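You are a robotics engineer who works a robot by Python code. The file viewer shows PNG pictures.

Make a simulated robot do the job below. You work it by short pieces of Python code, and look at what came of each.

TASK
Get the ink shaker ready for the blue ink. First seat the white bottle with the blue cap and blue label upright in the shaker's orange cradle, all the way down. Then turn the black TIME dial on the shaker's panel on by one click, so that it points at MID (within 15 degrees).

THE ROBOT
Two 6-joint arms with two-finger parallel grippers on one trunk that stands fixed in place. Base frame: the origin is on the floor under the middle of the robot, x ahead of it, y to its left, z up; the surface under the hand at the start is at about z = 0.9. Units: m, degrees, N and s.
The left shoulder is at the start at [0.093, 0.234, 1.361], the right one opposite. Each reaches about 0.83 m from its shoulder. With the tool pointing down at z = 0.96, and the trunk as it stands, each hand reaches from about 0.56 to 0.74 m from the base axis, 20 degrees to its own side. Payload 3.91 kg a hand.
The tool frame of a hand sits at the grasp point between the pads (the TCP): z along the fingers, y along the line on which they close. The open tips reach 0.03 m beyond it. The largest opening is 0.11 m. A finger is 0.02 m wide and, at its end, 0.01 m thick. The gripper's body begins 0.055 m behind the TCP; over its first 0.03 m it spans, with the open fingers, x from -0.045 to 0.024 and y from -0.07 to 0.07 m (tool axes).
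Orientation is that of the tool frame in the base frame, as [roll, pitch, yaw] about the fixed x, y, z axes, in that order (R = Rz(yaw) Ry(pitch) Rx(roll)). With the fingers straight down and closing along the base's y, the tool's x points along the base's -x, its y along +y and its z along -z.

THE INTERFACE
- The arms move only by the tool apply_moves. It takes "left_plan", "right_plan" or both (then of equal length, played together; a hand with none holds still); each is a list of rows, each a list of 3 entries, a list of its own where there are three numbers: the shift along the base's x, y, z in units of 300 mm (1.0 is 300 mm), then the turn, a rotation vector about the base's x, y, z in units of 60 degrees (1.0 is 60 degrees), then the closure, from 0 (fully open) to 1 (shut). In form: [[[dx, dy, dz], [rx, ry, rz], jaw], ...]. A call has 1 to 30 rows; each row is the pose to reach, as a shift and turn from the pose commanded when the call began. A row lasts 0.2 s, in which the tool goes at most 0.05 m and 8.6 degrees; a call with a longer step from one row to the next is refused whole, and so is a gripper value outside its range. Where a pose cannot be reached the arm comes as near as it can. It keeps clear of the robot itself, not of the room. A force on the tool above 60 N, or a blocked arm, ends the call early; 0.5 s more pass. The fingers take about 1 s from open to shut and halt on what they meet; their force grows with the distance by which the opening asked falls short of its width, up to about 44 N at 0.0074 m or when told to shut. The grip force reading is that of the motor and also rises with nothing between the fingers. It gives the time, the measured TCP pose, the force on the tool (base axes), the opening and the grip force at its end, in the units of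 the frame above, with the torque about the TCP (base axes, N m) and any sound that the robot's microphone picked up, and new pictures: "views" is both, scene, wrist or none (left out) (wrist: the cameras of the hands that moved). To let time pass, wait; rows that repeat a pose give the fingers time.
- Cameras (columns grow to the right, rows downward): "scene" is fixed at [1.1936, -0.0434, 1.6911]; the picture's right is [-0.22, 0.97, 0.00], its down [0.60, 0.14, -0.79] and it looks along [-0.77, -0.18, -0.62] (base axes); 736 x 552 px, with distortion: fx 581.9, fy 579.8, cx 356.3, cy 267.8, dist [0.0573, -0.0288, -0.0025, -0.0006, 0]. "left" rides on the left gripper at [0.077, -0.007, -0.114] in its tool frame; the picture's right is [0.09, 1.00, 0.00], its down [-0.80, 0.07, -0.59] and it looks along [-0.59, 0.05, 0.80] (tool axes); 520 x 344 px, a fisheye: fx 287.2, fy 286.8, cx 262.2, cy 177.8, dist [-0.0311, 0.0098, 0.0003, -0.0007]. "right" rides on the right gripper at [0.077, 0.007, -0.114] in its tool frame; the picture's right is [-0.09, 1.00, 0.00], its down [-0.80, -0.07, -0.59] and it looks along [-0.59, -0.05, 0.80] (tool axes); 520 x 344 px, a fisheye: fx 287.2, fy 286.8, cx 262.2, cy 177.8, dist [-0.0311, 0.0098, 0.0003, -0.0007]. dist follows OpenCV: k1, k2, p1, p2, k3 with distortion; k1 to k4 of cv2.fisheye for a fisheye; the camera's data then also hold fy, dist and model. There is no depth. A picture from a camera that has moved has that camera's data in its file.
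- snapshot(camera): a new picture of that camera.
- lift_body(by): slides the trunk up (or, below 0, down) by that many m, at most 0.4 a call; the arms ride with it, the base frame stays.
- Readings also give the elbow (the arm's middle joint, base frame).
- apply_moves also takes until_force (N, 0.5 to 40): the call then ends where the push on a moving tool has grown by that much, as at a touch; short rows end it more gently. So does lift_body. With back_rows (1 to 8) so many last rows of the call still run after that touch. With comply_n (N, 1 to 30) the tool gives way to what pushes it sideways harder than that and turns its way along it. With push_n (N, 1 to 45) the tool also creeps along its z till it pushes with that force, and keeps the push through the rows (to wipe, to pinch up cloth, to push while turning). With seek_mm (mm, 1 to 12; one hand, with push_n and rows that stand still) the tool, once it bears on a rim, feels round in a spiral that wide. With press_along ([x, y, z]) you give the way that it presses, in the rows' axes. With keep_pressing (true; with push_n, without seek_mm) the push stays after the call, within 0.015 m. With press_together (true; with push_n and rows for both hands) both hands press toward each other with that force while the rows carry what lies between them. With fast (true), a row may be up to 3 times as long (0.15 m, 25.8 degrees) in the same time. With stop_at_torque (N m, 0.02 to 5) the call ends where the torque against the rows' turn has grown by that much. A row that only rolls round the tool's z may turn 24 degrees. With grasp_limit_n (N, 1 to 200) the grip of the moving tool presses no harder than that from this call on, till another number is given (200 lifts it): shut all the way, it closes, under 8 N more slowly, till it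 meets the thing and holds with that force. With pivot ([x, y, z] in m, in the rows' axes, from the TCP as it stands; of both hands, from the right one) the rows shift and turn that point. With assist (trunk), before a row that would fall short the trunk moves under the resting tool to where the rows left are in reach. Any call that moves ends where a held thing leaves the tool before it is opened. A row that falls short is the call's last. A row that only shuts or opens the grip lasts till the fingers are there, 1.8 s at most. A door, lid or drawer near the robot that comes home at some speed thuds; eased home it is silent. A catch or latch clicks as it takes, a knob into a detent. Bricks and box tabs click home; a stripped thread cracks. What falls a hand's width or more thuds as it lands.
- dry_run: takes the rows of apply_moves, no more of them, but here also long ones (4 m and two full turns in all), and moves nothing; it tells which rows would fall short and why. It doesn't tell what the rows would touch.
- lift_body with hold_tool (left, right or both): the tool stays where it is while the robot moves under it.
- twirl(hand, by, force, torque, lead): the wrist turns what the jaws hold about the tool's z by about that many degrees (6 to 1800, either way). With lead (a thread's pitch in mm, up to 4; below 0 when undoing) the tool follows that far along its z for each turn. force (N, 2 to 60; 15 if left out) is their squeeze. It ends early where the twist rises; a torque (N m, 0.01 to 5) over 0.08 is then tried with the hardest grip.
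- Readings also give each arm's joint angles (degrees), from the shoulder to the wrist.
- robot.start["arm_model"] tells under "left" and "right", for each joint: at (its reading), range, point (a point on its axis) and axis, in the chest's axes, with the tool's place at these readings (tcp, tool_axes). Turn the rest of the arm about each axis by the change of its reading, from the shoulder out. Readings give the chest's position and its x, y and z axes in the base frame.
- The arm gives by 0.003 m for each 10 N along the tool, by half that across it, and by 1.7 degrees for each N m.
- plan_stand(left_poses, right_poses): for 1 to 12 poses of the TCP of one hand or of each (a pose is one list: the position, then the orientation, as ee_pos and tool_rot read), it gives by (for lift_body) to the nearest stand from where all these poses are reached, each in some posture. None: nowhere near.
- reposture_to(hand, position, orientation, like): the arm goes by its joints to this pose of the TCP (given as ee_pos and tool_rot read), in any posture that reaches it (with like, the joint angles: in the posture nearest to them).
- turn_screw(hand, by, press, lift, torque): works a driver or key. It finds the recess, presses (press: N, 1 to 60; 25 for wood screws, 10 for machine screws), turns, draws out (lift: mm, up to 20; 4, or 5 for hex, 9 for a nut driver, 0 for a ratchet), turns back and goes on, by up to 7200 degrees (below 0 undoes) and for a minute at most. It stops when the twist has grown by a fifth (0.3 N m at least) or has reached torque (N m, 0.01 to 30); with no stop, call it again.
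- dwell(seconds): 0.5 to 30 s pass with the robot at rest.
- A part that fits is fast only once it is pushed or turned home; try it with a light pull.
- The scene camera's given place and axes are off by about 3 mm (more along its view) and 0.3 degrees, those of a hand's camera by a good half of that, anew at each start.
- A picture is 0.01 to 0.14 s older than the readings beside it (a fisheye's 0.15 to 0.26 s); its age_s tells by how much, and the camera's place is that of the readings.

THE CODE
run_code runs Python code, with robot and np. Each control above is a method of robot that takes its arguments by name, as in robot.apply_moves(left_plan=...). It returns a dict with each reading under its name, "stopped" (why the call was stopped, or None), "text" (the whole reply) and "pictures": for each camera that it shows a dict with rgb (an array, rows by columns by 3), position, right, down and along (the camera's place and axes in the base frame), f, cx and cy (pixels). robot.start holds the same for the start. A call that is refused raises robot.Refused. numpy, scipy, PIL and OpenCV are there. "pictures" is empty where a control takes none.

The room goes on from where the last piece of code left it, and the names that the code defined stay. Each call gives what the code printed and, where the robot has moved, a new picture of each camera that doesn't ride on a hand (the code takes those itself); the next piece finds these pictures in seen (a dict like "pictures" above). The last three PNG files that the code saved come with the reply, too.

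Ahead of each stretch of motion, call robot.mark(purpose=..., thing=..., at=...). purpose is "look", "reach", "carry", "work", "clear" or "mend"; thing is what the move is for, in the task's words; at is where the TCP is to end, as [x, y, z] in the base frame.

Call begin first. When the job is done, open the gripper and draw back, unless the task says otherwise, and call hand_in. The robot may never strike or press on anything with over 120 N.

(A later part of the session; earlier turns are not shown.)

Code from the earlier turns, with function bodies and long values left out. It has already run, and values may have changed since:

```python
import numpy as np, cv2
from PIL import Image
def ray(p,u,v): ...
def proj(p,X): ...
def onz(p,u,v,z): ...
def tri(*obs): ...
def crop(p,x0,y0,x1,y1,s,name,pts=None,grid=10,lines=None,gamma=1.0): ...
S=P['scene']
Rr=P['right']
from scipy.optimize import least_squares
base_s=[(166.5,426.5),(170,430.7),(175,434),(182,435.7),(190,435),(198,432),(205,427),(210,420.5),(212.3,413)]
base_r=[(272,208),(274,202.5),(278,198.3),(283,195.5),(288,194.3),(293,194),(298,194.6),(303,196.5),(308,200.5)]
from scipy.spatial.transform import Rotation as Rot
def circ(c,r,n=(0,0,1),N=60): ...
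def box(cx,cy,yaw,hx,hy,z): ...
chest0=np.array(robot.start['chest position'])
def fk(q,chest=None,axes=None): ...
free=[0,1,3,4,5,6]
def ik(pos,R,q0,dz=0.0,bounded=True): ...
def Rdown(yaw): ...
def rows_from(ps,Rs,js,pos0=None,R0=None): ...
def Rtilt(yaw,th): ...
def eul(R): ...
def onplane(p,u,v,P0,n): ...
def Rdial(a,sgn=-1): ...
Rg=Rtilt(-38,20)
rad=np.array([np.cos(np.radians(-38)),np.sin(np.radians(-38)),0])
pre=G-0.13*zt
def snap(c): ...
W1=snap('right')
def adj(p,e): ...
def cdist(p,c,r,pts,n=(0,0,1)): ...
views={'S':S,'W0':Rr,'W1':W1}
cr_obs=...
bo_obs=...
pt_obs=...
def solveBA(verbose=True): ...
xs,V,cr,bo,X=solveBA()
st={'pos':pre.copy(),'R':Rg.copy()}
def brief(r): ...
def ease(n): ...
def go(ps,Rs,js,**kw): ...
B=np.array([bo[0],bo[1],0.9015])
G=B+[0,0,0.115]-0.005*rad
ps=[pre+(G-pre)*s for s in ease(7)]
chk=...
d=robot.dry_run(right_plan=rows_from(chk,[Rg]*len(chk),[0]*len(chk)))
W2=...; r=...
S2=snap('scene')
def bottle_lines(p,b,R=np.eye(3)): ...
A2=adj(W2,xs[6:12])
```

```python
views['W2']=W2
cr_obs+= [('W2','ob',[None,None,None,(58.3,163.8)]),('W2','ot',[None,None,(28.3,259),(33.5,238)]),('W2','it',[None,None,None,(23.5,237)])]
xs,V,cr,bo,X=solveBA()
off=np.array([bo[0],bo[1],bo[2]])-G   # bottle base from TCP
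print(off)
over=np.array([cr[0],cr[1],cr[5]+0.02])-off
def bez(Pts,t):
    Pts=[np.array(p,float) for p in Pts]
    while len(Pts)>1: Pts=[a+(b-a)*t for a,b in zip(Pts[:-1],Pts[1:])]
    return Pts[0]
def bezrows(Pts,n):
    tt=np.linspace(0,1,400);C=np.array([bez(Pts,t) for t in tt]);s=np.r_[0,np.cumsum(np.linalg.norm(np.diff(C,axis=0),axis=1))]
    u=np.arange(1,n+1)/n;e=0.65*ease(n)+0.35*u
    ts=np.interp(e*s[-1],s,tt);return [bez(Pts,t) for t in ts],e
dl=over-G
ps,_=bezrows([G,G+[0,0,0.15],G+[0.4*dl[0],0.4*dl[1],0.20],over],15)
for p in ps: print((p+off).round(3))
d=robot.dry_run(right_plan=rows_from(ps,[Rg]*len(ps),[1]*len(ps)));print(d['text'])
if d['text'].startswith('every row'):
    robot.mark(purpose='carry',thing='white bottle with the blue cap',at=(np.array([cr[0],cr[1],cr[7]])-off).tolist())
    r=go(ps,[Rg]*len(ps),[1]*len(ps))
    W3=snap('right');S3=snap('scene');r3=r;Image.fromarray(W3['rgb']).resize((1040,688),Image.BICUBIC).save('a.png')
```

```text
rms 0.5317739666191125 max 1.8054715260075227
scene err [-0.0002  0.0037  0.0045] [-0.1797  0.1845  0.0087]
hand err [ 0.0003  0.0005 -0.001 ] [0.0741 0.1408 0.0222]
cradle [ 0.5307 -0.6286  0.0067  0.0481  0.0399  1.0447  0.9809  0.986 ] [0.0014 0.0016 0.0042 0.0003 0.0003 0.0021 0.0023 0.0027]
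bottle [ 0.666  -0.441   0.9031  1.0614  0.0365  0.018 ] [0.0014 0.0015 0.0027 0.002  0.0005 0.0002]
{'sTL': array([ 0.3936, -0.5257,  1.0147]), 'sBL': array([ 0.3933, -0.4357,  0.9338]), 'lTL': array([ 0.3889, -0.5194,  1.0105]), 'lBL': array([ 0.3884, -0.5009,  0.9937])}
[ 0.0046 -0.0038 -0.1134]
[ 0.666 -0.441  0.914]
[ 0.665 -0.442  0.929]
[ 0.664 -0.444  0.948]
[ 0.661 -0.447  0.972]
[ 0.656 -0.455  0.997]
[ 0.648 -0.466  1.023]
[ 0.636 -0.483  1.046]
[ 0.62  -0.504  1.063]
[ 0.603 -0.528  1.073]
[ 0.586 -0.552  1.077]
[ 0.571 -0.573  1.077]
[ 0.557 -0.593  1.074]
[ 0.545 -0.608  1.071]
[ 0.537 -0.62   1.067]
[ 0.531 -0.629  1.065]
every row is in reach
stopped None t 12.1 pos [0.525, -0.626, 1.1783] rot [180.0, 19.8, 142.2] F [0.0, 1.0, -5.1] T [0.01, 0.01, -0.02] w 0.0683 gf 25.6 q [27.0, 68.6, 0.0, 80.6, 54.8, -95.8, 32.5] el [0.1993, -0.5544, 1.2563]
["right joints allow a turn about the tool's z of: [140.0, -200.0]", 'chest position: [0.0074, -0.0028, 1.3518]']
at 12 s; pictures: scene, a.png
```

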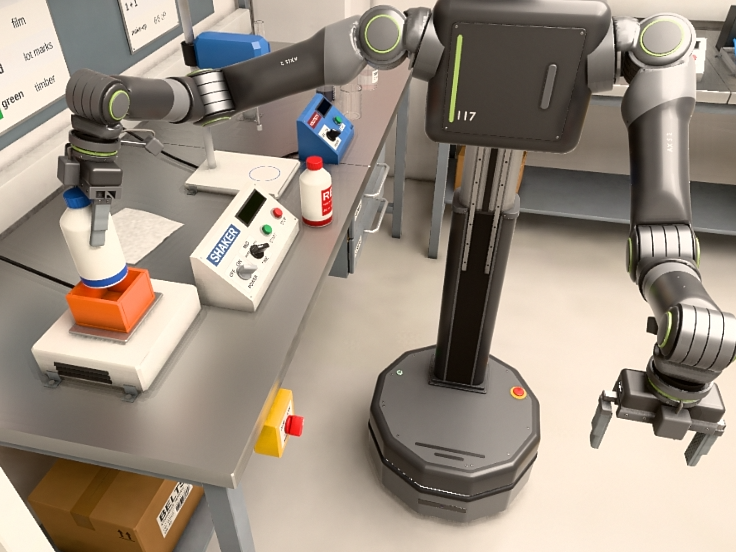

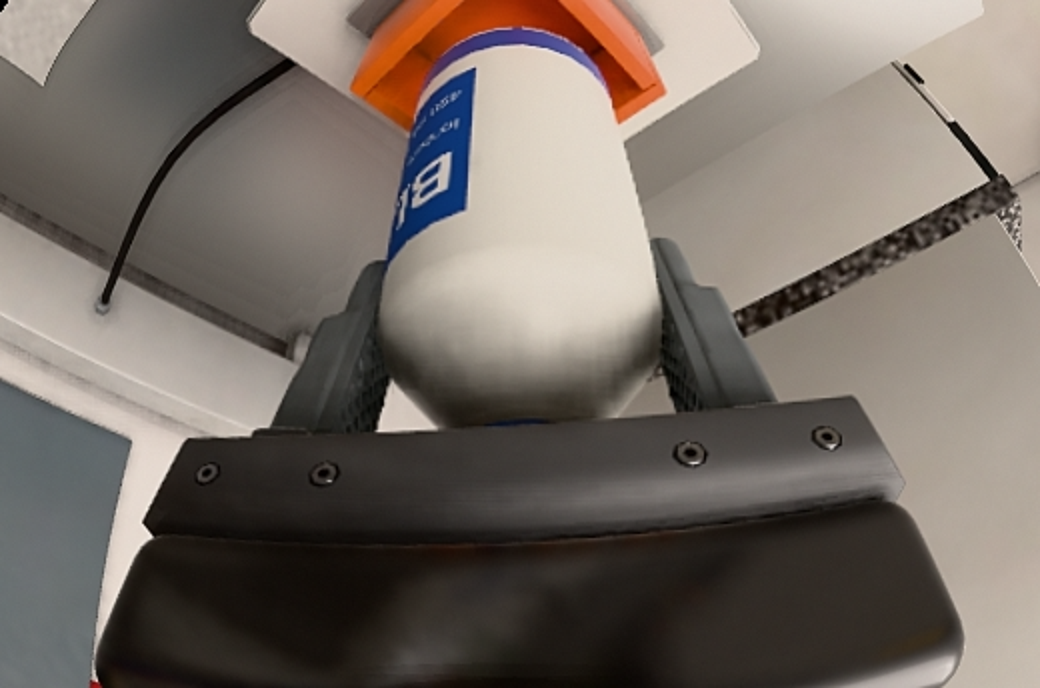

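```python
A3=adj(W3,xs[6:12])
bpos=np.array(r3['right_ee_pos'])+off
cl=lambda p:[proj(p,np.concatenate([np.linspace(a,b,8) for a,b in zip(Bx[:-1],Bx[1:])])) for Bx in [box(*cr[:3],cr[3],cr[3],cr[5]),box(*cr[:3],cr[4],cr[4],cr[5])]]
crop(S3,50,180,170,340,8,'a.png',lines=bottle_lines(V['S'],bpos)+cl(V['S']))
crop(W3,165,0,345,80,8,'b.png',lines=bottle_lines(A3,bpos)[:1]+cl(A3))
crop(W3,165,0,345,80,8,'c.png')
print(bpos,cr[:2])
```

```text
[ 0.5296 -0.6298  1.0649] [ 0.5307 -0.6286]
at 12 s; pictures: a.png, b.png, c.png
```

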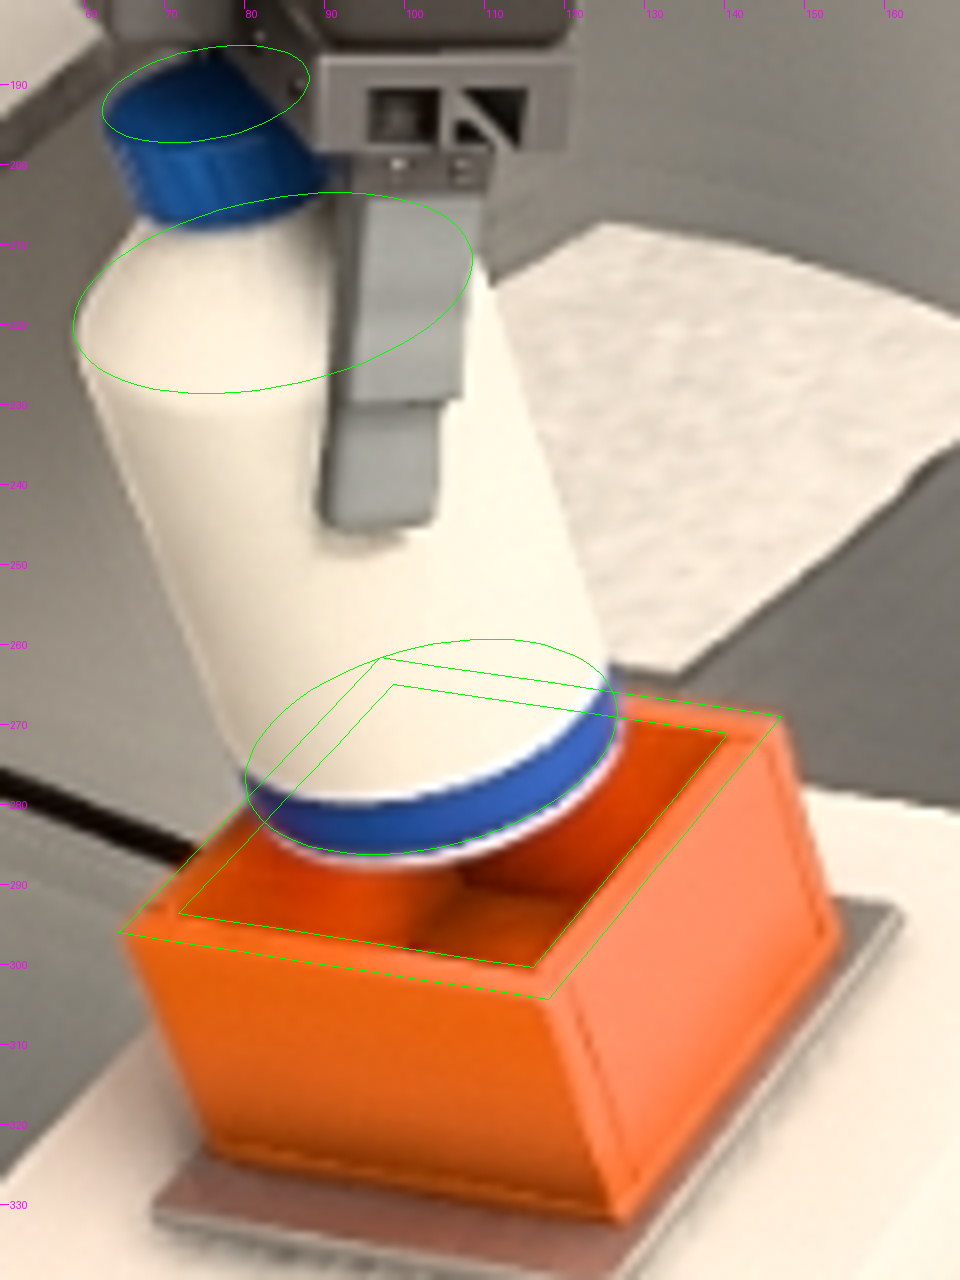

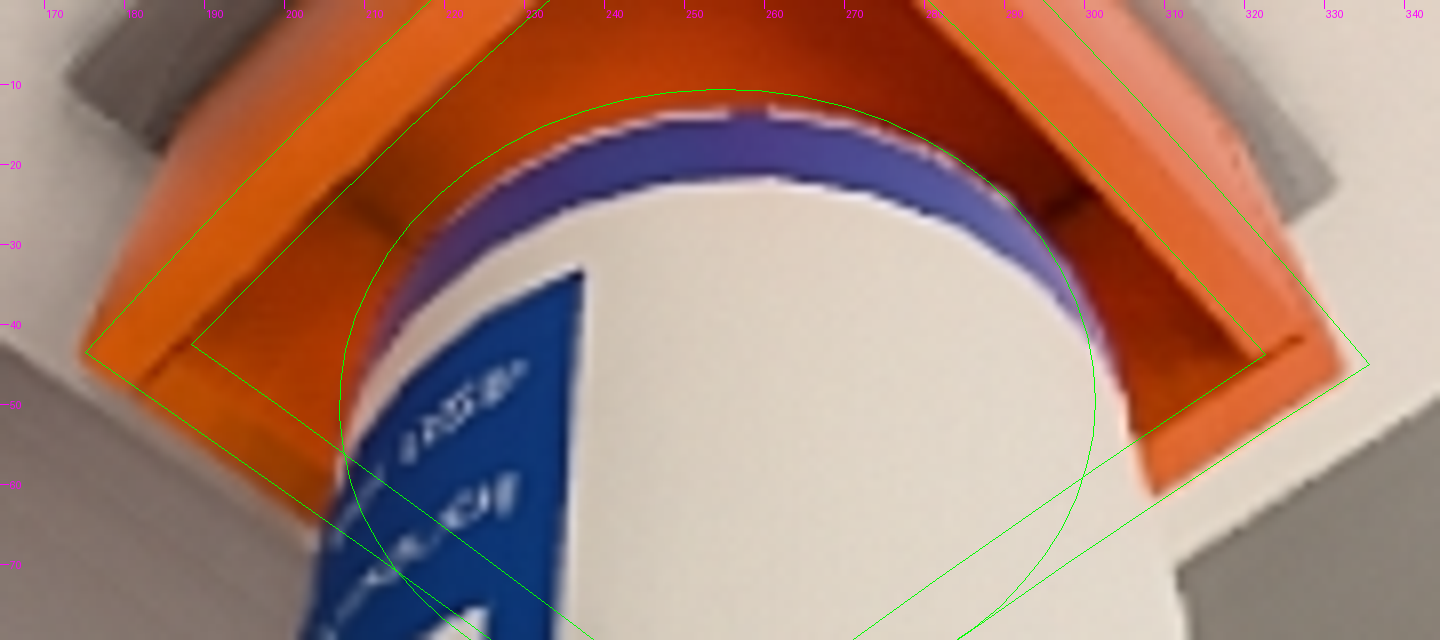

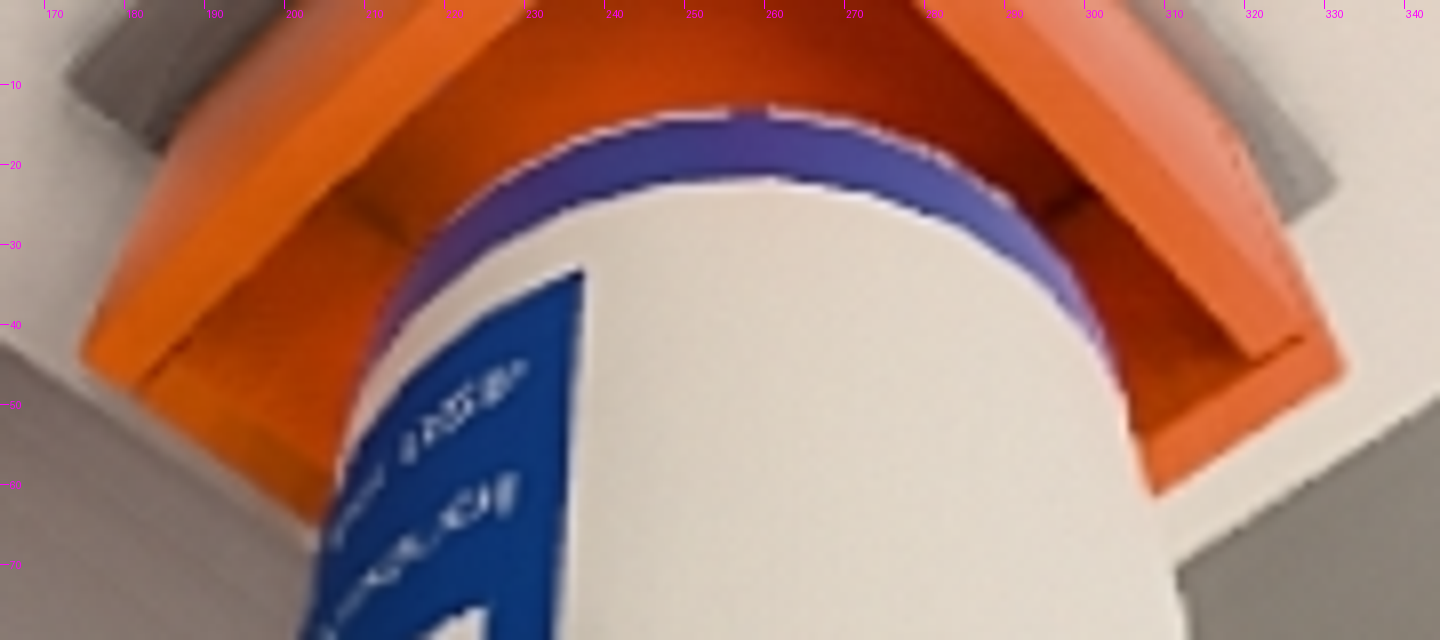

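```python
views['W3']=W3
cr_obs+=[('W3','ot',[None,(174,44),None,(333.3,45.7)]),('W3','it',[None,(186.7,43),None,(321,44.7)])]
xs,V,cr,bo,X=solveBA()
lowW=[(211,38),(217,29.5),(225,22.5),(235,17),(245,14.5),(257,13.6),(268,15.2),(280,19.5),(290,26),(298,34)]
upW=[(212,45),(217,38),(225,31),(235,25.3),(245,22.5),(257,21.5),(268,23),(280,27.3),(290,33),(298,40.3)]
lowS=[(81,281),(86,285),(93,286.6),(100,286.5),(108,284.5),(116,280.8),(123,275.5),(127.3,269)]
upS=[(81,276.3),(86,278.7),(93,279.8),(100,279.7),(108,277.5),(116,273.5),(122,269),(125,264.5)]
def f(q):
    c=q[:3];c2=c+[0,0,q[4]]
    return np.r_[cdist(V['W3'],c,q[3],np.array(lowW,float)),cdist(V['W3'],c2,q[3],np.array(upW,float)),cdist(V['S'],c,q[3],np.array(lowS,float)),cdist(V['S'],c2,q[3],np.array(upS,float))]
s=least_squares(f,[*bpos,0.0365,0.012],x_scale=.001);print(s.x,np.abs(s.fun).max(),np.sqrt(np.mean(s.fun**2)))
print('need shift',cr[:2]-s.x[:2]);fitb=s.x
```

```text
rms 0.528606146474921 max 1.9255929636483415
scene err [0.0002 0.0038 0.0029] [-0.1915  0.2068  0.0284]
hand err [ 0.0003 -0.0002 -0.0015] [0.1053 0.1535 0.0535]
cradle [ 0.5301 -0.6292  0.0046  0.0481  0.04    1.0437  0.9797  0.9848] [0.0012 0.0015 0.0035 0.0002 0.0002 0.002  0.0021 0.0026]
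bottle [ 0.6659 -0.441   0.9018  1.0606  0.0367  0.0181] [0.0014 0.0015 0.0025 0.0019 0.0005 0.0002]
{'sTL': array([ 0.3928, -0.5259,  1.0137]), 'sBL': array([ 0.3925, -0.4356,  0.9326]), 'lTL': array([ 0.3881, -0.5195,  1.0095]), 'lBL': array([ 0.3876, -0.501 ,  0.9926])}
[ 0.5313 -0.6294  1.0652  0.0364  0.0146] 1.2845526125770337 0.5092402604168337
need shift [-0.0012  0.0002]
at 12 s; pictures: none, as the robot has not moved
```

```python
p0=st['pos'].copy();sh=np.array([-0.0010,0.0002,0])
zs=[0.012,0.024,0.036,0.048,0.060,0.070,0.075,0.078,0.081,0.084,0.087]
ps=[p0+sh-[0,0,z] for z in zs]
robot.mark(purpose='carry',thing='white bottle with the blue cap',at=(p0+sh-[0,0,0.079]).tolist())
r=go(ps,[Rg]*len(ps),[1]*len(ps),until_force=6)
W4=snap('right');S4=snap('scene');r4=r
Image.fromarray(W4['rgb']).resize((1040,688),Image.BICUBIC).save('a.png')
crop(S4,50,200,180,350,7,'b.png')
print('descended',r3['right_ee_pos'][2]-r['right_ee_pos'][2])
```

```text
stopped stopped in row 10 (right hand): the force on the tool changed by as much as was asked; the commanded pose now lies on the row's line, as far along as the tool got t 16.3 pos [0.5246, -0.6234, 1.1008] rot [179.9, 20.1, 142.3] F [0.1, -0.5, -5.7] T [0.01, 0.04, 0.03] w 0.0683 gf 25.9 q [20.9, 63.1, 0.0, 79.2, 50.2, -88.0, 31.8] el [0.1846, -0.5404, 1.2159]
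["right joints allow a turn about the tool's z of: [140.0, -200.0]", 'chest position: [0.0073, -0.0024, 1.3517]', "stopped in row 10 (right hand): the force on the tool changed by as much as was asked; the commanded pose now lies on the row's line, as far along as the tool got"]
descended 0.0774999999999999
at 16 s; pictures: scene, a.png, b.png
```

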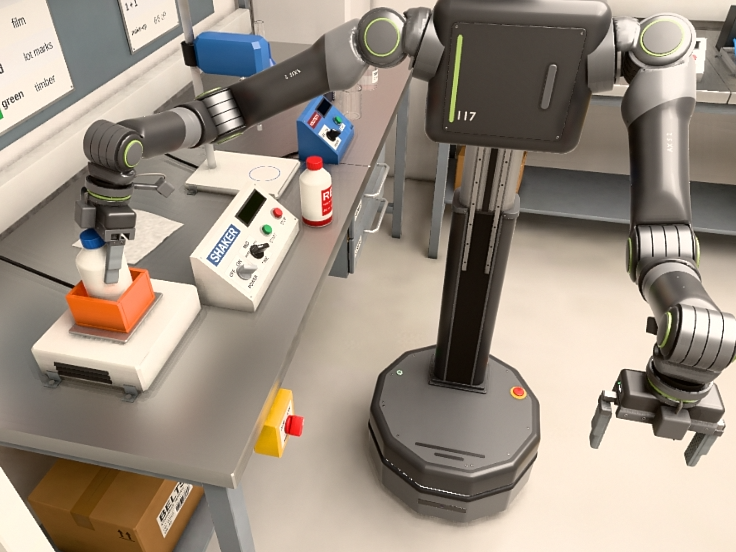

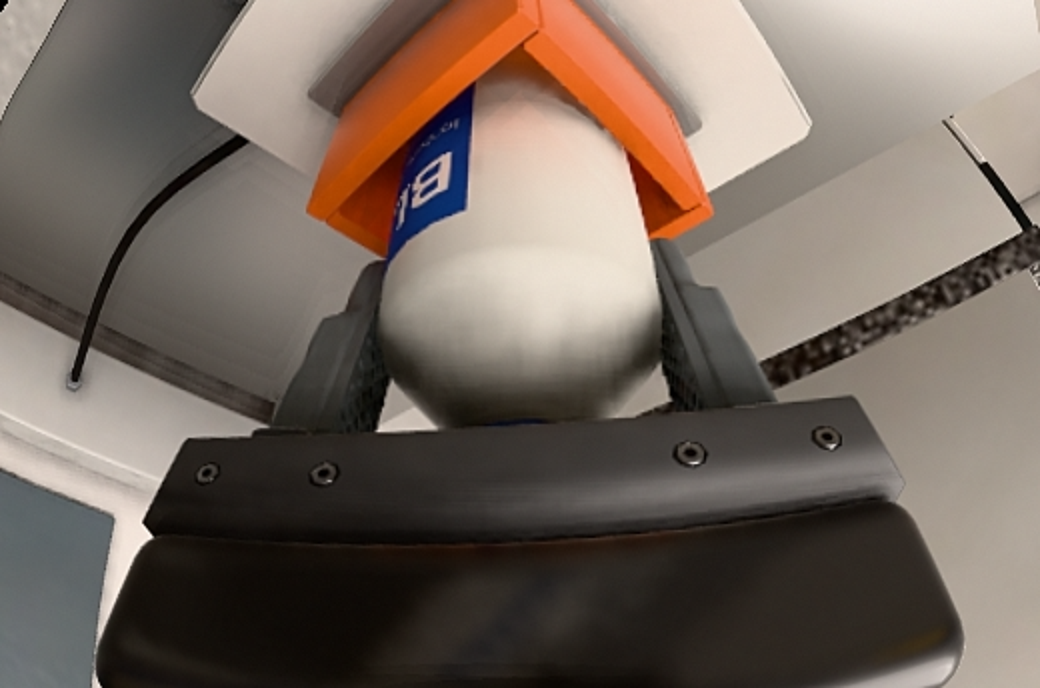

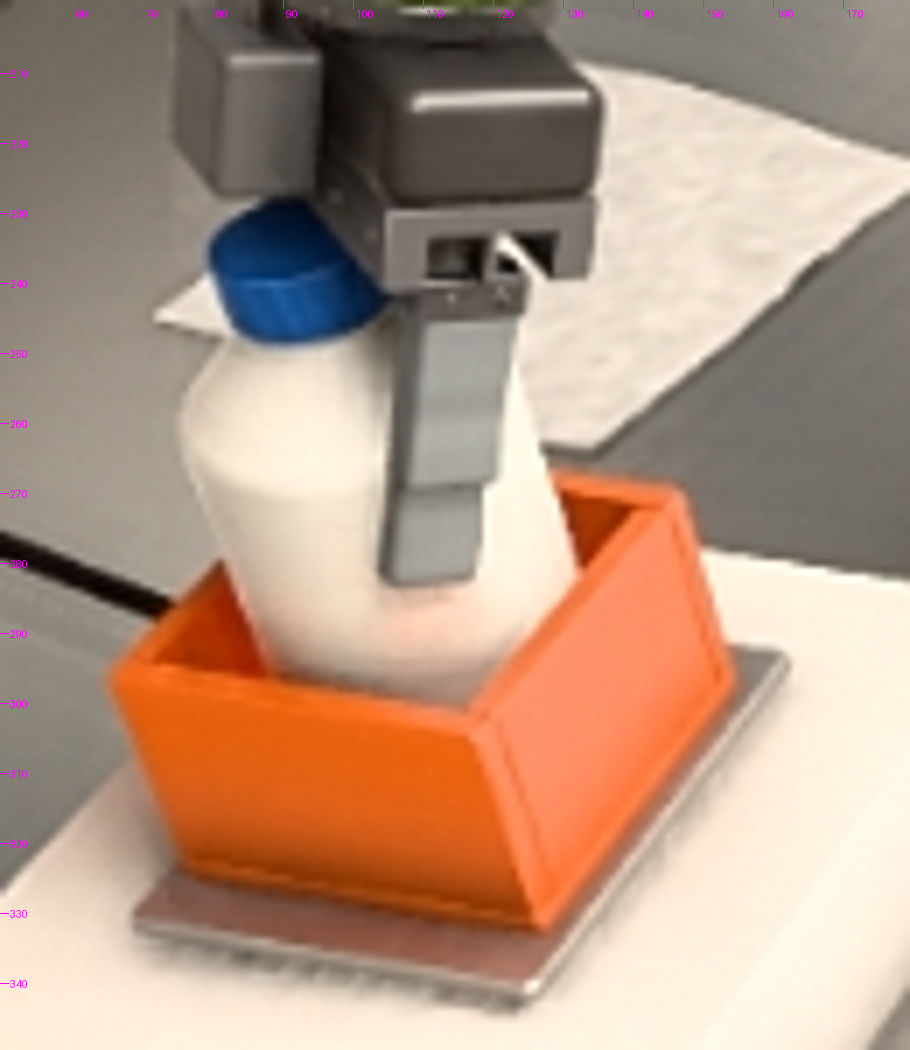

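```python
p0=st['pos'].copy()
robot.mark(purpose='carry',thing='white bottle with the blue cap',at=(p0-[0,0,0.0015]).tolist())
r=go([p0-[0,0,0.0015]],[st['R']],[1])
if r['right_force'][2]>-3.5:
    robot.mark(purpose='clear',thing='white bottle with the blue cap',at=(p0+[0,0,0.083]).tolist())
    r=go([st['pos']],[st['R']],[0])
    if r['right_grip_width']>0.1:
        r=robot.lift_body(by=0.085);brief(r);print(r['trunk travel left (down, up)'])
        st['pos']=np.array(r['right_ee_pos']);st['R']=Rot.from_euler('xyz',r['right_tool_rot'],degrees=True).as_matrix()
W5=snap('right');S5=snap('scene');r5=r
Image.fromarray(W5['rgb']).resize((1040,688),Image.BICUBIC).save('a.png')
crop(S5,50,180,180,350,7,'b.png',lines=bottle_lines(V['S'],[cr[0],cr[1],cr[7]])[1:])
```

```text
stopped None t 16.9 pos [0.524, -0.6229, 1.1007] rot [180.0, 20.1, 142.3] F [-1.1, 1.1, 1.0] T [-0.02, -0.04, 0.02] w 0.0683 gf 25.8 q [20.9, 63.1, 0.0, 79.1, 50.2, -87.9, 31.8] el [0.1868, -0.5385, 1.2158]
["right joints allow a turn about the tool's z of: [140.0, -200.0]", 'chest position: [0.0063, -0.0029, 1.3517]']
stopped None t 18.8 pos [0.5256, -0.6225, 1.1015] rot [-179.9, 19.8, 142.3] F [-0.1, -0.9, 0.6] T [0.01, 0.03, 0.0] w 0.1095 gf 0.0 q [21.1, 63.0, 0.0, 79.1, 50.1, -88.3, 31.7] el [0.1858, -0.5409, 1.2175]
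["right joints allow a turn about the tool's z of: [140.0, -200.0]", 'chest position: [0.0061, -0.003, 1.3516]']
stopped None t 20.4 pos [0.5246, -0.6225, 1.1851] rot [-179.9, 19.8, 142.3] F [0.4, 0.2, 0.4] T [-0.01, -0.01, 0.02] w 0.1095 gf 0.0 q [20.9, 62.9, 0.0, 79.1, 50.1, -88.2, 31.7] el [0.188, -0.5427, 1.3035]
['chest position: [0.0057, -0.0022, 1.4375]']
[-0.932, 0.008]
at 20 s; pictures: scene, a.png, b.png
```

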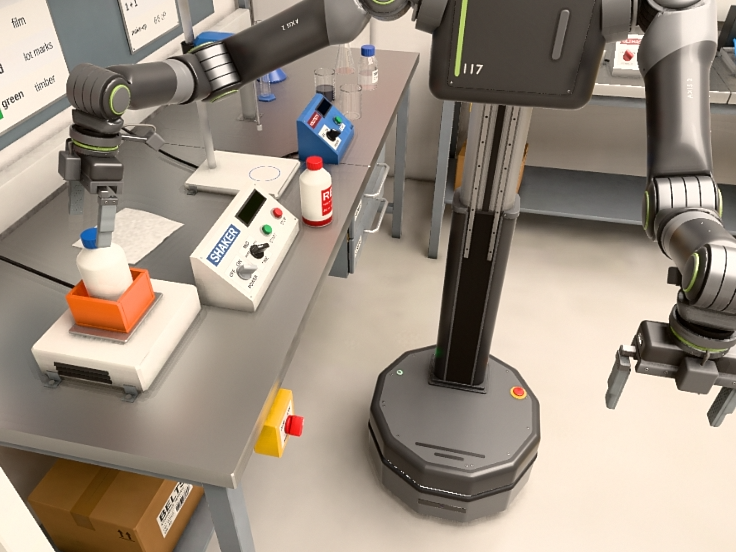

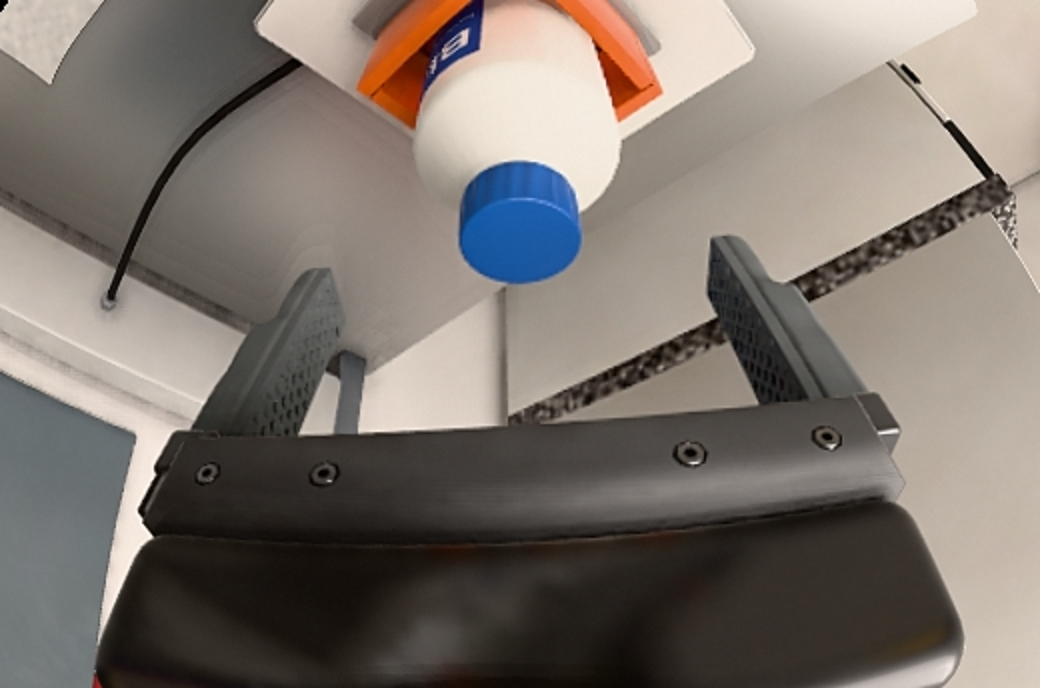

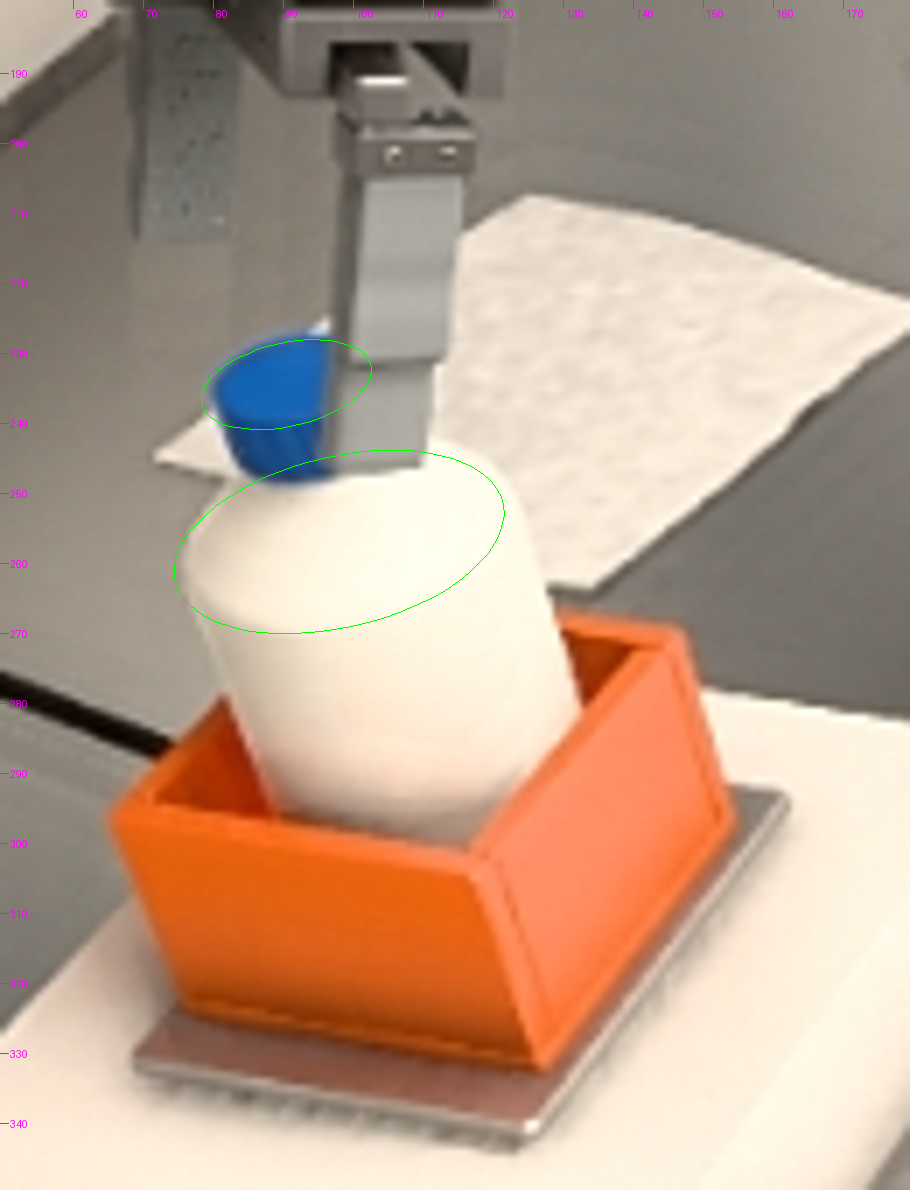

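```python
stack=[S['rgb'],S5['rgb'],S3['rgb'],S4['rgb']]+[snap('scene')['rgb'] for _ in range(3)]
Sav=dict(S5);Sav['rgb']=np.mean(stack,0).astype(np.uint8)
P0=(X['sTL']+X['sBL'])/2;up=X['sTL']-X['sBL'];up[0]=0;up/=np.linalg.norm(up);rt=np.array([-1.,0,0]);nrm=np.cross(rt,up);print(up,nrm)
D0=onplane(V['S'],256.0,251.6,P0,nrm);print(D0, onplane(V['S'],243.3,271.8,P0,nrm))
def knob(p,c,a,L=0.036,t=0.01,H=0.03,rb=0.018,hb=0.005):
    b=np.cos(np.radians(a))*up+np.sin(np.radians(a))*rt;s=np.cross(nrm,b)
    rect=lambda h:np.array([c+h*nrm+i*L/2*b+j*t/2*s for i,j in [(1,1),(1,-1),(-1,-1),(-1,1),(1,1)]])
    return [proj(p,circ(c,rb,nrm)),proj(p,rect(hb)),proj(p,rect(H))]
crop(Sav,228,228,282,284,20,'a.png',grid=5,gamma=0.6)
crop(Sav,228,228,282,284,20,'b.png',grid=5,gamma=0.6,lines=knob(V['S'],D0,-60))
crop(Rr,235,0,300,75,16,'c.png',grid=5,gamma=0.7,lines=knob(V['W0'],D0,-60))
```

```text
[ 0.     -0.7436  0.6687] [0.     0.6687 0.7436]
[ 0.2812 -0.4631  0.9573] [ 0.3519 -0.4636  0.9577]
at 20 s; pictures: a.png, b.png, c.png
```

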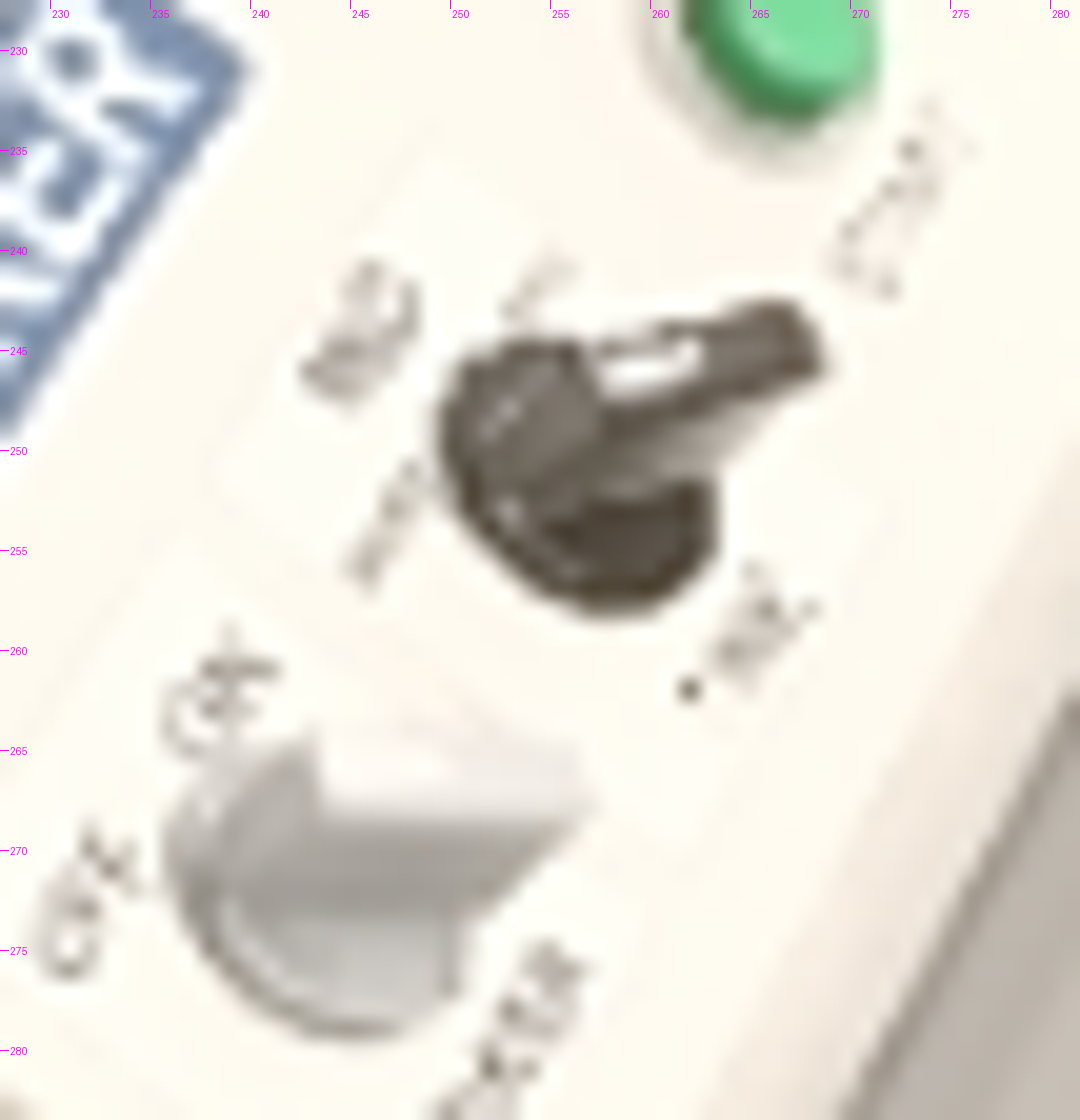

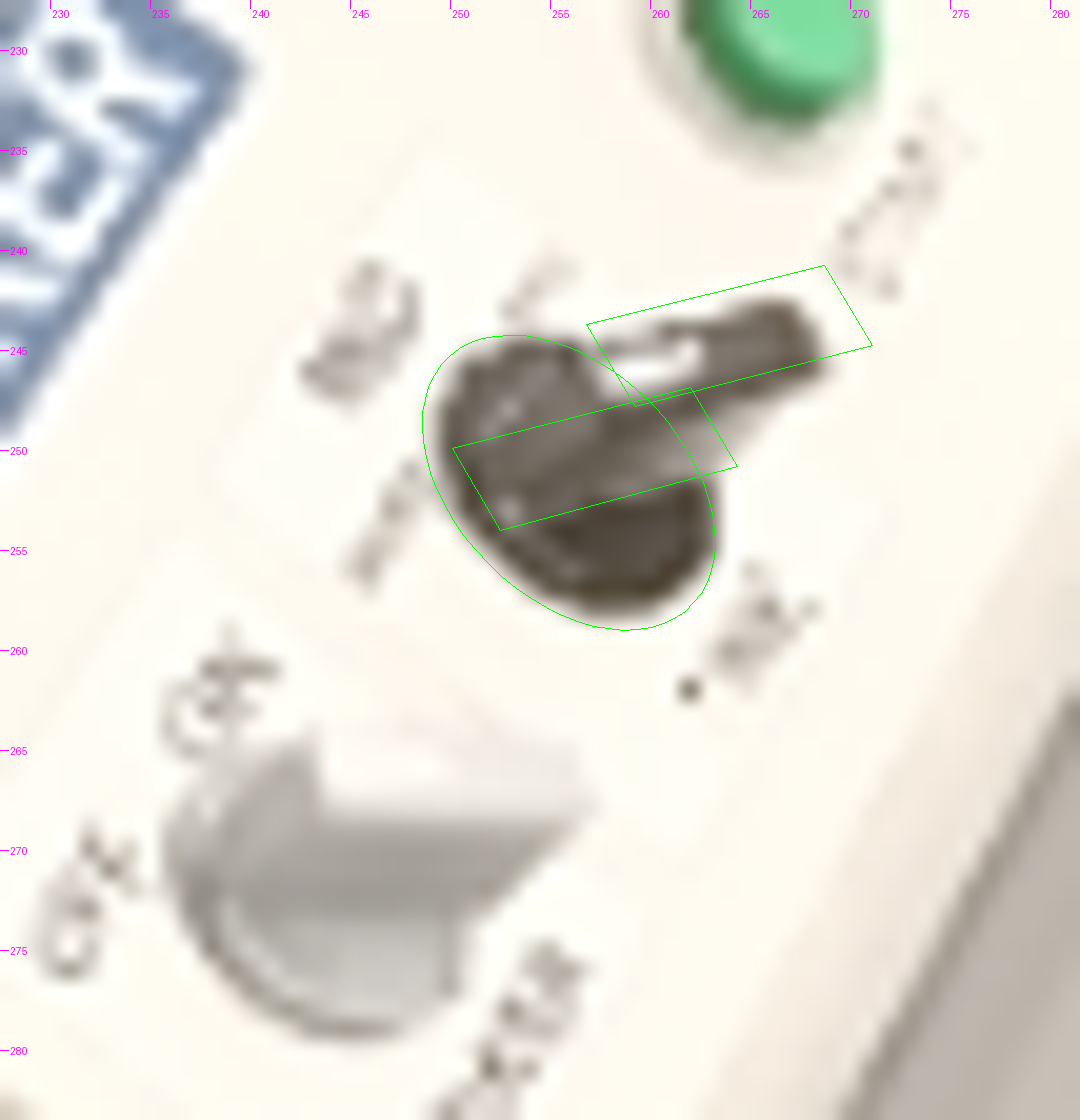

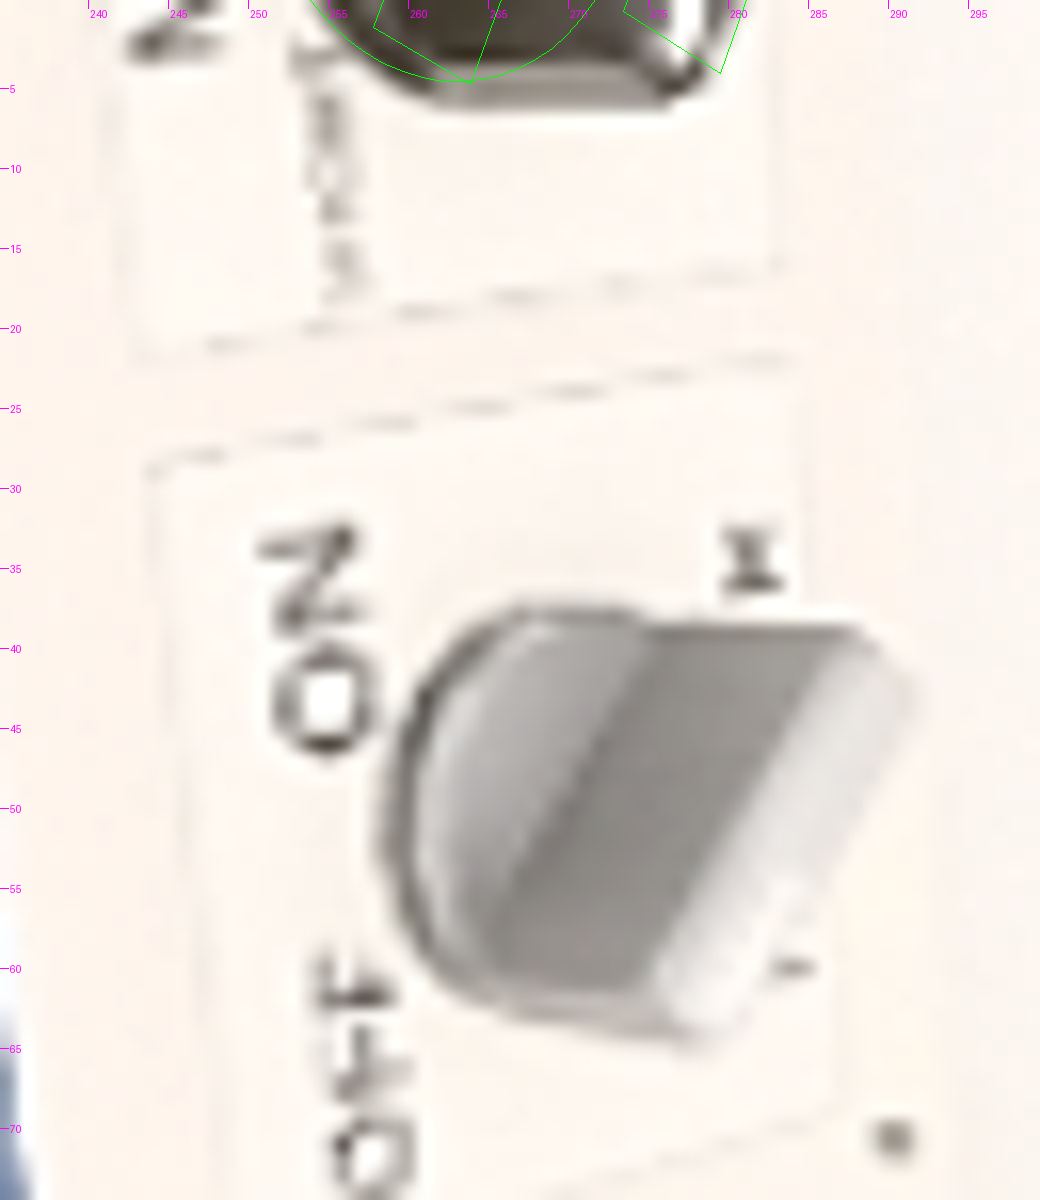

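```python
D0=np.array([0.283,-0.4625,0.9568])
print('redbottle',onz(V['S'],316.5,219,0.9),onz(V['S'],314.3,159.5,1.06),'pole',onz(V['S'],211,167,0.92))
RB=onz(V['S'],314.3,159.5,1.06)
DZ=r5['chest position'][2]-chest0[2]
qn=np.array(r5['right_joint angles'])
Rd=Rdial(-60,-1);preD=D0+0.105*nrm
qe,e,er,pts=ik(preD,Rd,np.array([-15,2,0,129,-42,-106,10.]),DZ);print(qe,e,pts[3])
qg,e,er,pts=ik(D0+0.039*nrm,Rd,qe,DZ);print(qg,e,pts[3])
ch=chest0+[0.004,-0.003,DZ]
def segd(a,b,c):
    t=np.clip((c-a)@(b-a)/((b-a)@(b-a)),0,1);return np.linalg.norm(a+t*(b-a)-c)
def clr(pts): return min(segd(pts[1],pts[3],RB),segd(pts[3],pts[5],RB))-0.018
print('clear at grasp',clr(pts))
for t in np.linspace(0,1,11):
    p,R,pts=fk(qn+(qe-qn)*t,ch);print(round(t,2),p.round(3),R[:,2].round(2),'el',pts[3].round(3),'cam',(p+R@[0.077,0,-0.114]).round(3),round(clr(pts),3))
```

```text
redbottle [ 0.0496 -0.3994  0.9   ] [ 0.0468 -0.3985  1.06  ] pole [-0.1033 -0.738   0.92  ]
[ -16.0392    3.6119    0.      125.4156  -39.1842 -103.613    15.4159] 1.1090288926824018e-14 [ 0.0035 -0.2565  1.0968]
[-17.4584  12.864    0.     115.3472 -29.2491 -96.6852  25.775 ] 7.988564296539142e-12 [-0.007  -0.3117  1.1071]
clear at grasp 0.08283198341127852
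0.0 [ 0.523 -0.623  1.189] [ 0.27 -0.21 -0.94] el [ 0.192 -0.542  1.301] cam [ 0.435 -0.555  1.27 ] 0.289
0.1 [ 0.511 -0.597  1.142] [ 0.22 -0.26 -0.94] el [ 0.184 -0.525  1.265] cam [ 0.424 -0.529  1.223] 0.256
0.2 [ 0.495 -0.571  1.102] [ 0.19 -0.32 -0.93] el [ 0.173 -0.505  1.23 ] cam [ 0.409 -0.502  1.183] 0.219
0.3 [ 0.477 -0.544  1.069] [ 0.17 -0.37 -0.91] el [ 0.158 -0.482  1.199] cam [ 0.39  -0.474  1.15 ] 0.179
0.4 [ 0.456 -0.516  1.045] [ 0.16 -0.42 -0.9 ] el [ 0.14  -0.457  1.17 ] cam [ 0.369 -0.445  1.123] 0.138
0.5 [ 0.433 -0.49   1.027] [ 0.15 -0.46 -0.87] el [ 0.119 -0.428  1.146] cam [ 0.346 -0.416  1.103] 0.098
0.6 [ 0.408 -0.465  1.017] [ 0.14 -0.51 -0.85] el [ 0.096 -0.397  1.126] cam [ 0.321 -0.387  1.09 ] 0.065
0.7 [ 0.38  -0.443  1.013] [ 0.13 -0.55 -0.83] el [ 0.072 -0.364  1.112] cam [ 0.296 -0.36   1.083] 0.049
0.8 [ 0.351 -0.423  1.015] [ 0.1  -0.59 -0.8 ] el [ 0.049 -0.33   1.102] cam [ 0.269 -0.334  1.081] 0.062
0.9 [ 0.318 -0.406  1.023] [ 0.06 -0.63 -0.77] el [ 0.025 -0.293  1.097] cam [ 0.243 -0.31   1.085] 0.095
1.0 [ 0.283 -0.392  1.035] [ 0.   -0.67 -0.74] el [ 0.003 -0.256  1.097] cam [ 0.216 -0.287  1.094] 0.131
at 20 s; pictures: none, as the robot has not moved
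```

```python
from scipy.optimize import minimize
BC=np.array([cr[0],cr[1],cr[7]+0.159])
def handpts(p,R,w=0.065): return [p+R@np.array(v) for v in [(0,w,0.03),(0,-w,0.03),(0.1,0,-0.1)]]
def console_h(q):
    # height over the console's face or top, rough
    dpl=(q-P0)@nrm
    return max(dpl,q[2]-1.02,q[0]-0.40)
def blue_d(q):
    dr=np.linalg.norm(q[:2]-BC[:2]);return np.hypot(max(dr-0.037,0),max(q[2]-(BC[2]-0.03),0))
T=np.linspace(0,1,25)
def qpath(x,t):
    a=qn+(qe-qn)/3;b=qn+2*(qe-qn)/3;a=a.copy();b=b.copy();a[free]+=x[:6];b[free]+=x[6:]
    return bez([qn,a,b,qe],t)
def cost(x):
    res=list(x/60*0.3);prev=None
    for t in T:
        q=qpath(x,t);p,R,pts=fk(q,ch)
        res.append(max(0,0.125-clr(pts))*100)
        res.append(max(0,-109-q[5])*0.3);res.append(max(0,q[3]-134)*0.3)
        w=0.065-0.035*min(1,max(0,(t-0.3)/0.5))
        for h in handpts(p,R,w):
            res.append(max(0,0.06-console_h(h))*100);res.append(max(0,0.04-blue_d(h))*100);res.append(max(0,1.0-h[2])*100)
        if prev is not None: res+=list((p-prev[0])*25)+list(Rot.from_matrix(R@prev[1].T).as_rotvec()*4)
        prev=(p,R)
    return np.array(res)
s=least_squares(cost,np.array([15,-15,0,-20,0,0,15,-15,0,-20,0,0.]),max_nfev=40);xp=s.x;print(xp)
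for t in np.linspace(0,1,13):
    q=qpath(xp,t);p,R,pts=fk(q,ch);print(round(t,2),p.round(3),R[:,2].round(2),q.round(0),'el',pts[3].round(3),round(clr(pts),3),round(min(console_h(h) for h in handpts(p,R)),3),round(min(blue_d(h) for h in handpts(p,R)),3))
```

```text
[  6.7747   5.2364  15.4226  -7.6963 -24.2781  21.2377  20.3196 -28.9932 -10.6139 -65.7074 -10.6918 -12.3776]
0.0 [ 0.523 -0.623  1.189] [ 0.27 -0.21 -0.94] [ 21.  63.   0.  79.  50. -88.  32.] el [ 0.192 -0.542  1.301] 0.289 0.141 0.054
0.08 [ 0.513 -0.598  1.174] [ 0.2  -0.31 -0.93] [ 20.  59.   0.  86.  40. -95.  35.] el [ 0.193 -0.529  1.276] 0.27 0.135 0.046
0.17 [ 0.505 -0.576  1.159] [ 0.17 -0.42 -0.89] [  19.   53.    0.   91.   28. -100.   36.] el [ 0.195 -0.51   1.247] 0.244 0.128 0.041
0.25 [ 0.5   -0.554  1.144] [ 0.14 -0.51 -0.85] [  17.   46.    0.   96.   15. -104.   35.] el [ 0.197 -0.484  1.215] 0.214 0.12 0.04
0.33 [ 0.493 -0.529  1.13 ] [ 0.13 -0.59 -0.79] [  16.   39.    0.   99.    2. -107.   33.] el [ 0.196 -0.452  1.184] 0.184 0.112 0.05
0.42 [ 0.482 -0.503  1.116] [ 0.11 -0.66 -0.74] [  15.   32.    0.  102.  -10. -108.   30.] el [ 0.192 -0.416  1.155] 0.156 0.104 0.072
0.5 [ 0.467 -0.476  1.104] [ 0.09 -0.71 -0.7 ] [  13.   24.    0.  104.  -22. -109.   27.] el [ 0.182 -0.378  1.132] 0.137 0.096 0.101
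0.58 [ 0.447 -0.45   1.092] [ 0.06 -0.74 -0.67] [  10.   18.    0.  106.  -32. -109.   23.] el [ 0.168 -0.34   1.113] 0.126 0.088 0.134
0.67 [ 0.423 -0.427  1.081] [ 0.03 -0.76 -0.65] [   7.   12.    0.  109.  -40. -109.   20.] el [ 0.147 -0.306  1.1  ] 0.124 0.08 0.167
0.75 [ 0.394 -0.41   1.069] [ 0.   -0.77 -0.64] [   3.    7.    0.  112.  -46. -108.   17.] el [ 0.121 -0.278  1.092] 0.127 0.081 0.199
0.83 [ 0.361 -0.399  1.057] [-0.02 -0.75 -0.66] [  -2.    4.    0.  115.  -48. -106.   15.] el [ 0.089 -0.26   1.088] 0.13 0.08 0.23
0.92 [ 0.324 -0.394  1.045] [-0.02 -0.72 -0.69] [  -9.    3.    0.  120.  -46. -105.   15.] el [ 0.05  -0.252  1.089] 0.131 0.077 0.26
1.0 [ 0.283 -0.392  1.035] [ 0.   -0.67 -0.74] [ -16.    4.    0.  125.  -39. -104.   15.] el [ 0.003 -0.256  1.097] 0.131 0.075 0.293
at 20 s; pictures: none, as the robot has not moved
```

```python
tt=np.linspace(0,1,200);FK=[fk(qpath(xp,t),ch)[:2] for t in tt]
pp=np.array([f[0] for f in FK]);RR=[f[1] for f in FK]
d0=st['pos']-pp[0];pp=pp+np.outer(1-tt,d0)+np.outer(tt,preD-pp[-1])
pp[:,2]+=0.008*np.sin(np.pi*np.clip(tt/0.5,0,1))
ds=np.r_[0,np.cumsum([np.hypot(np.linalg.norm(pp[i+1]-pp[i]),0.25*np.linalg.norm(Rot.from_matrix(RR[i+1]@RR[i].T).as_rotvec())) for i in range(199)])]
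n=19;u=np.arange(1,n+1)/n;e=0.65*ease(n)+0.35*u
idx=[int(round(np.interp(x*ds[-1],ds,np.arange(200)))) for x in e]
ps=[pp[i] for i in idx];Rs=[Rot.from_matrix(RR[i]).as_matrix() for i in idx];Rs[-1]=Rd;ps[-1]=preD
JO=0.66
js=[JO*np.clip((tt[i]-0.42)/0.4,0,1) for i in idx]
print(max(np.linalg.norm(b-a) for a,b in zip(ps[:-1],ps[1:])),max(np.degrees(np.linalg.norm(Rot.from_matrix(b@a.T).as_rotvec())) for a,b in zip(Rs[:-1],Rs[1:])))
gp=D0+0.039*nrm
d=robot.dry_run(right_plan=rows_from(ps+[gp,gp,gp],Rs+[Rd,Rdial(-30),Rdial(0)],js+[JO]*3));print(d['text'])
if d['text'].startswith('every row'):
    robot.mark(purpose='reach',thing='black TIME dial',at=gp.tolist())
    r=go(ps,Rs,js)
    W6=snap('right');S6=snap('scene');r6=r
    Image.fromarray(W6['rgb']).resize((1560,1032),Image.BICUBIC).save('a.png')
```

```text
0.03185995957856843 4.773417489620097
every row is in reach
stopped None t 24.6 pos [0.2834, -0.391, 1.0373] rot [-142.3, 19.4, 156.7] F [0.7, 0.4, -0.4] T [0.0, 0.01, -0.01] w 0.0374 gf 0.0 q [-15.9, 4.0, 0.0, 126.1, -38.7, -104.4, 15.2] el [-0.0027, -0.2597, 1.0984]
["right joints allow a turn about the tool's z of: [150.0, -180.0]", 'chest position: [0.0045, -0.0007, 1.4375]']
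at 25 s; pictures: scene, a.png
```

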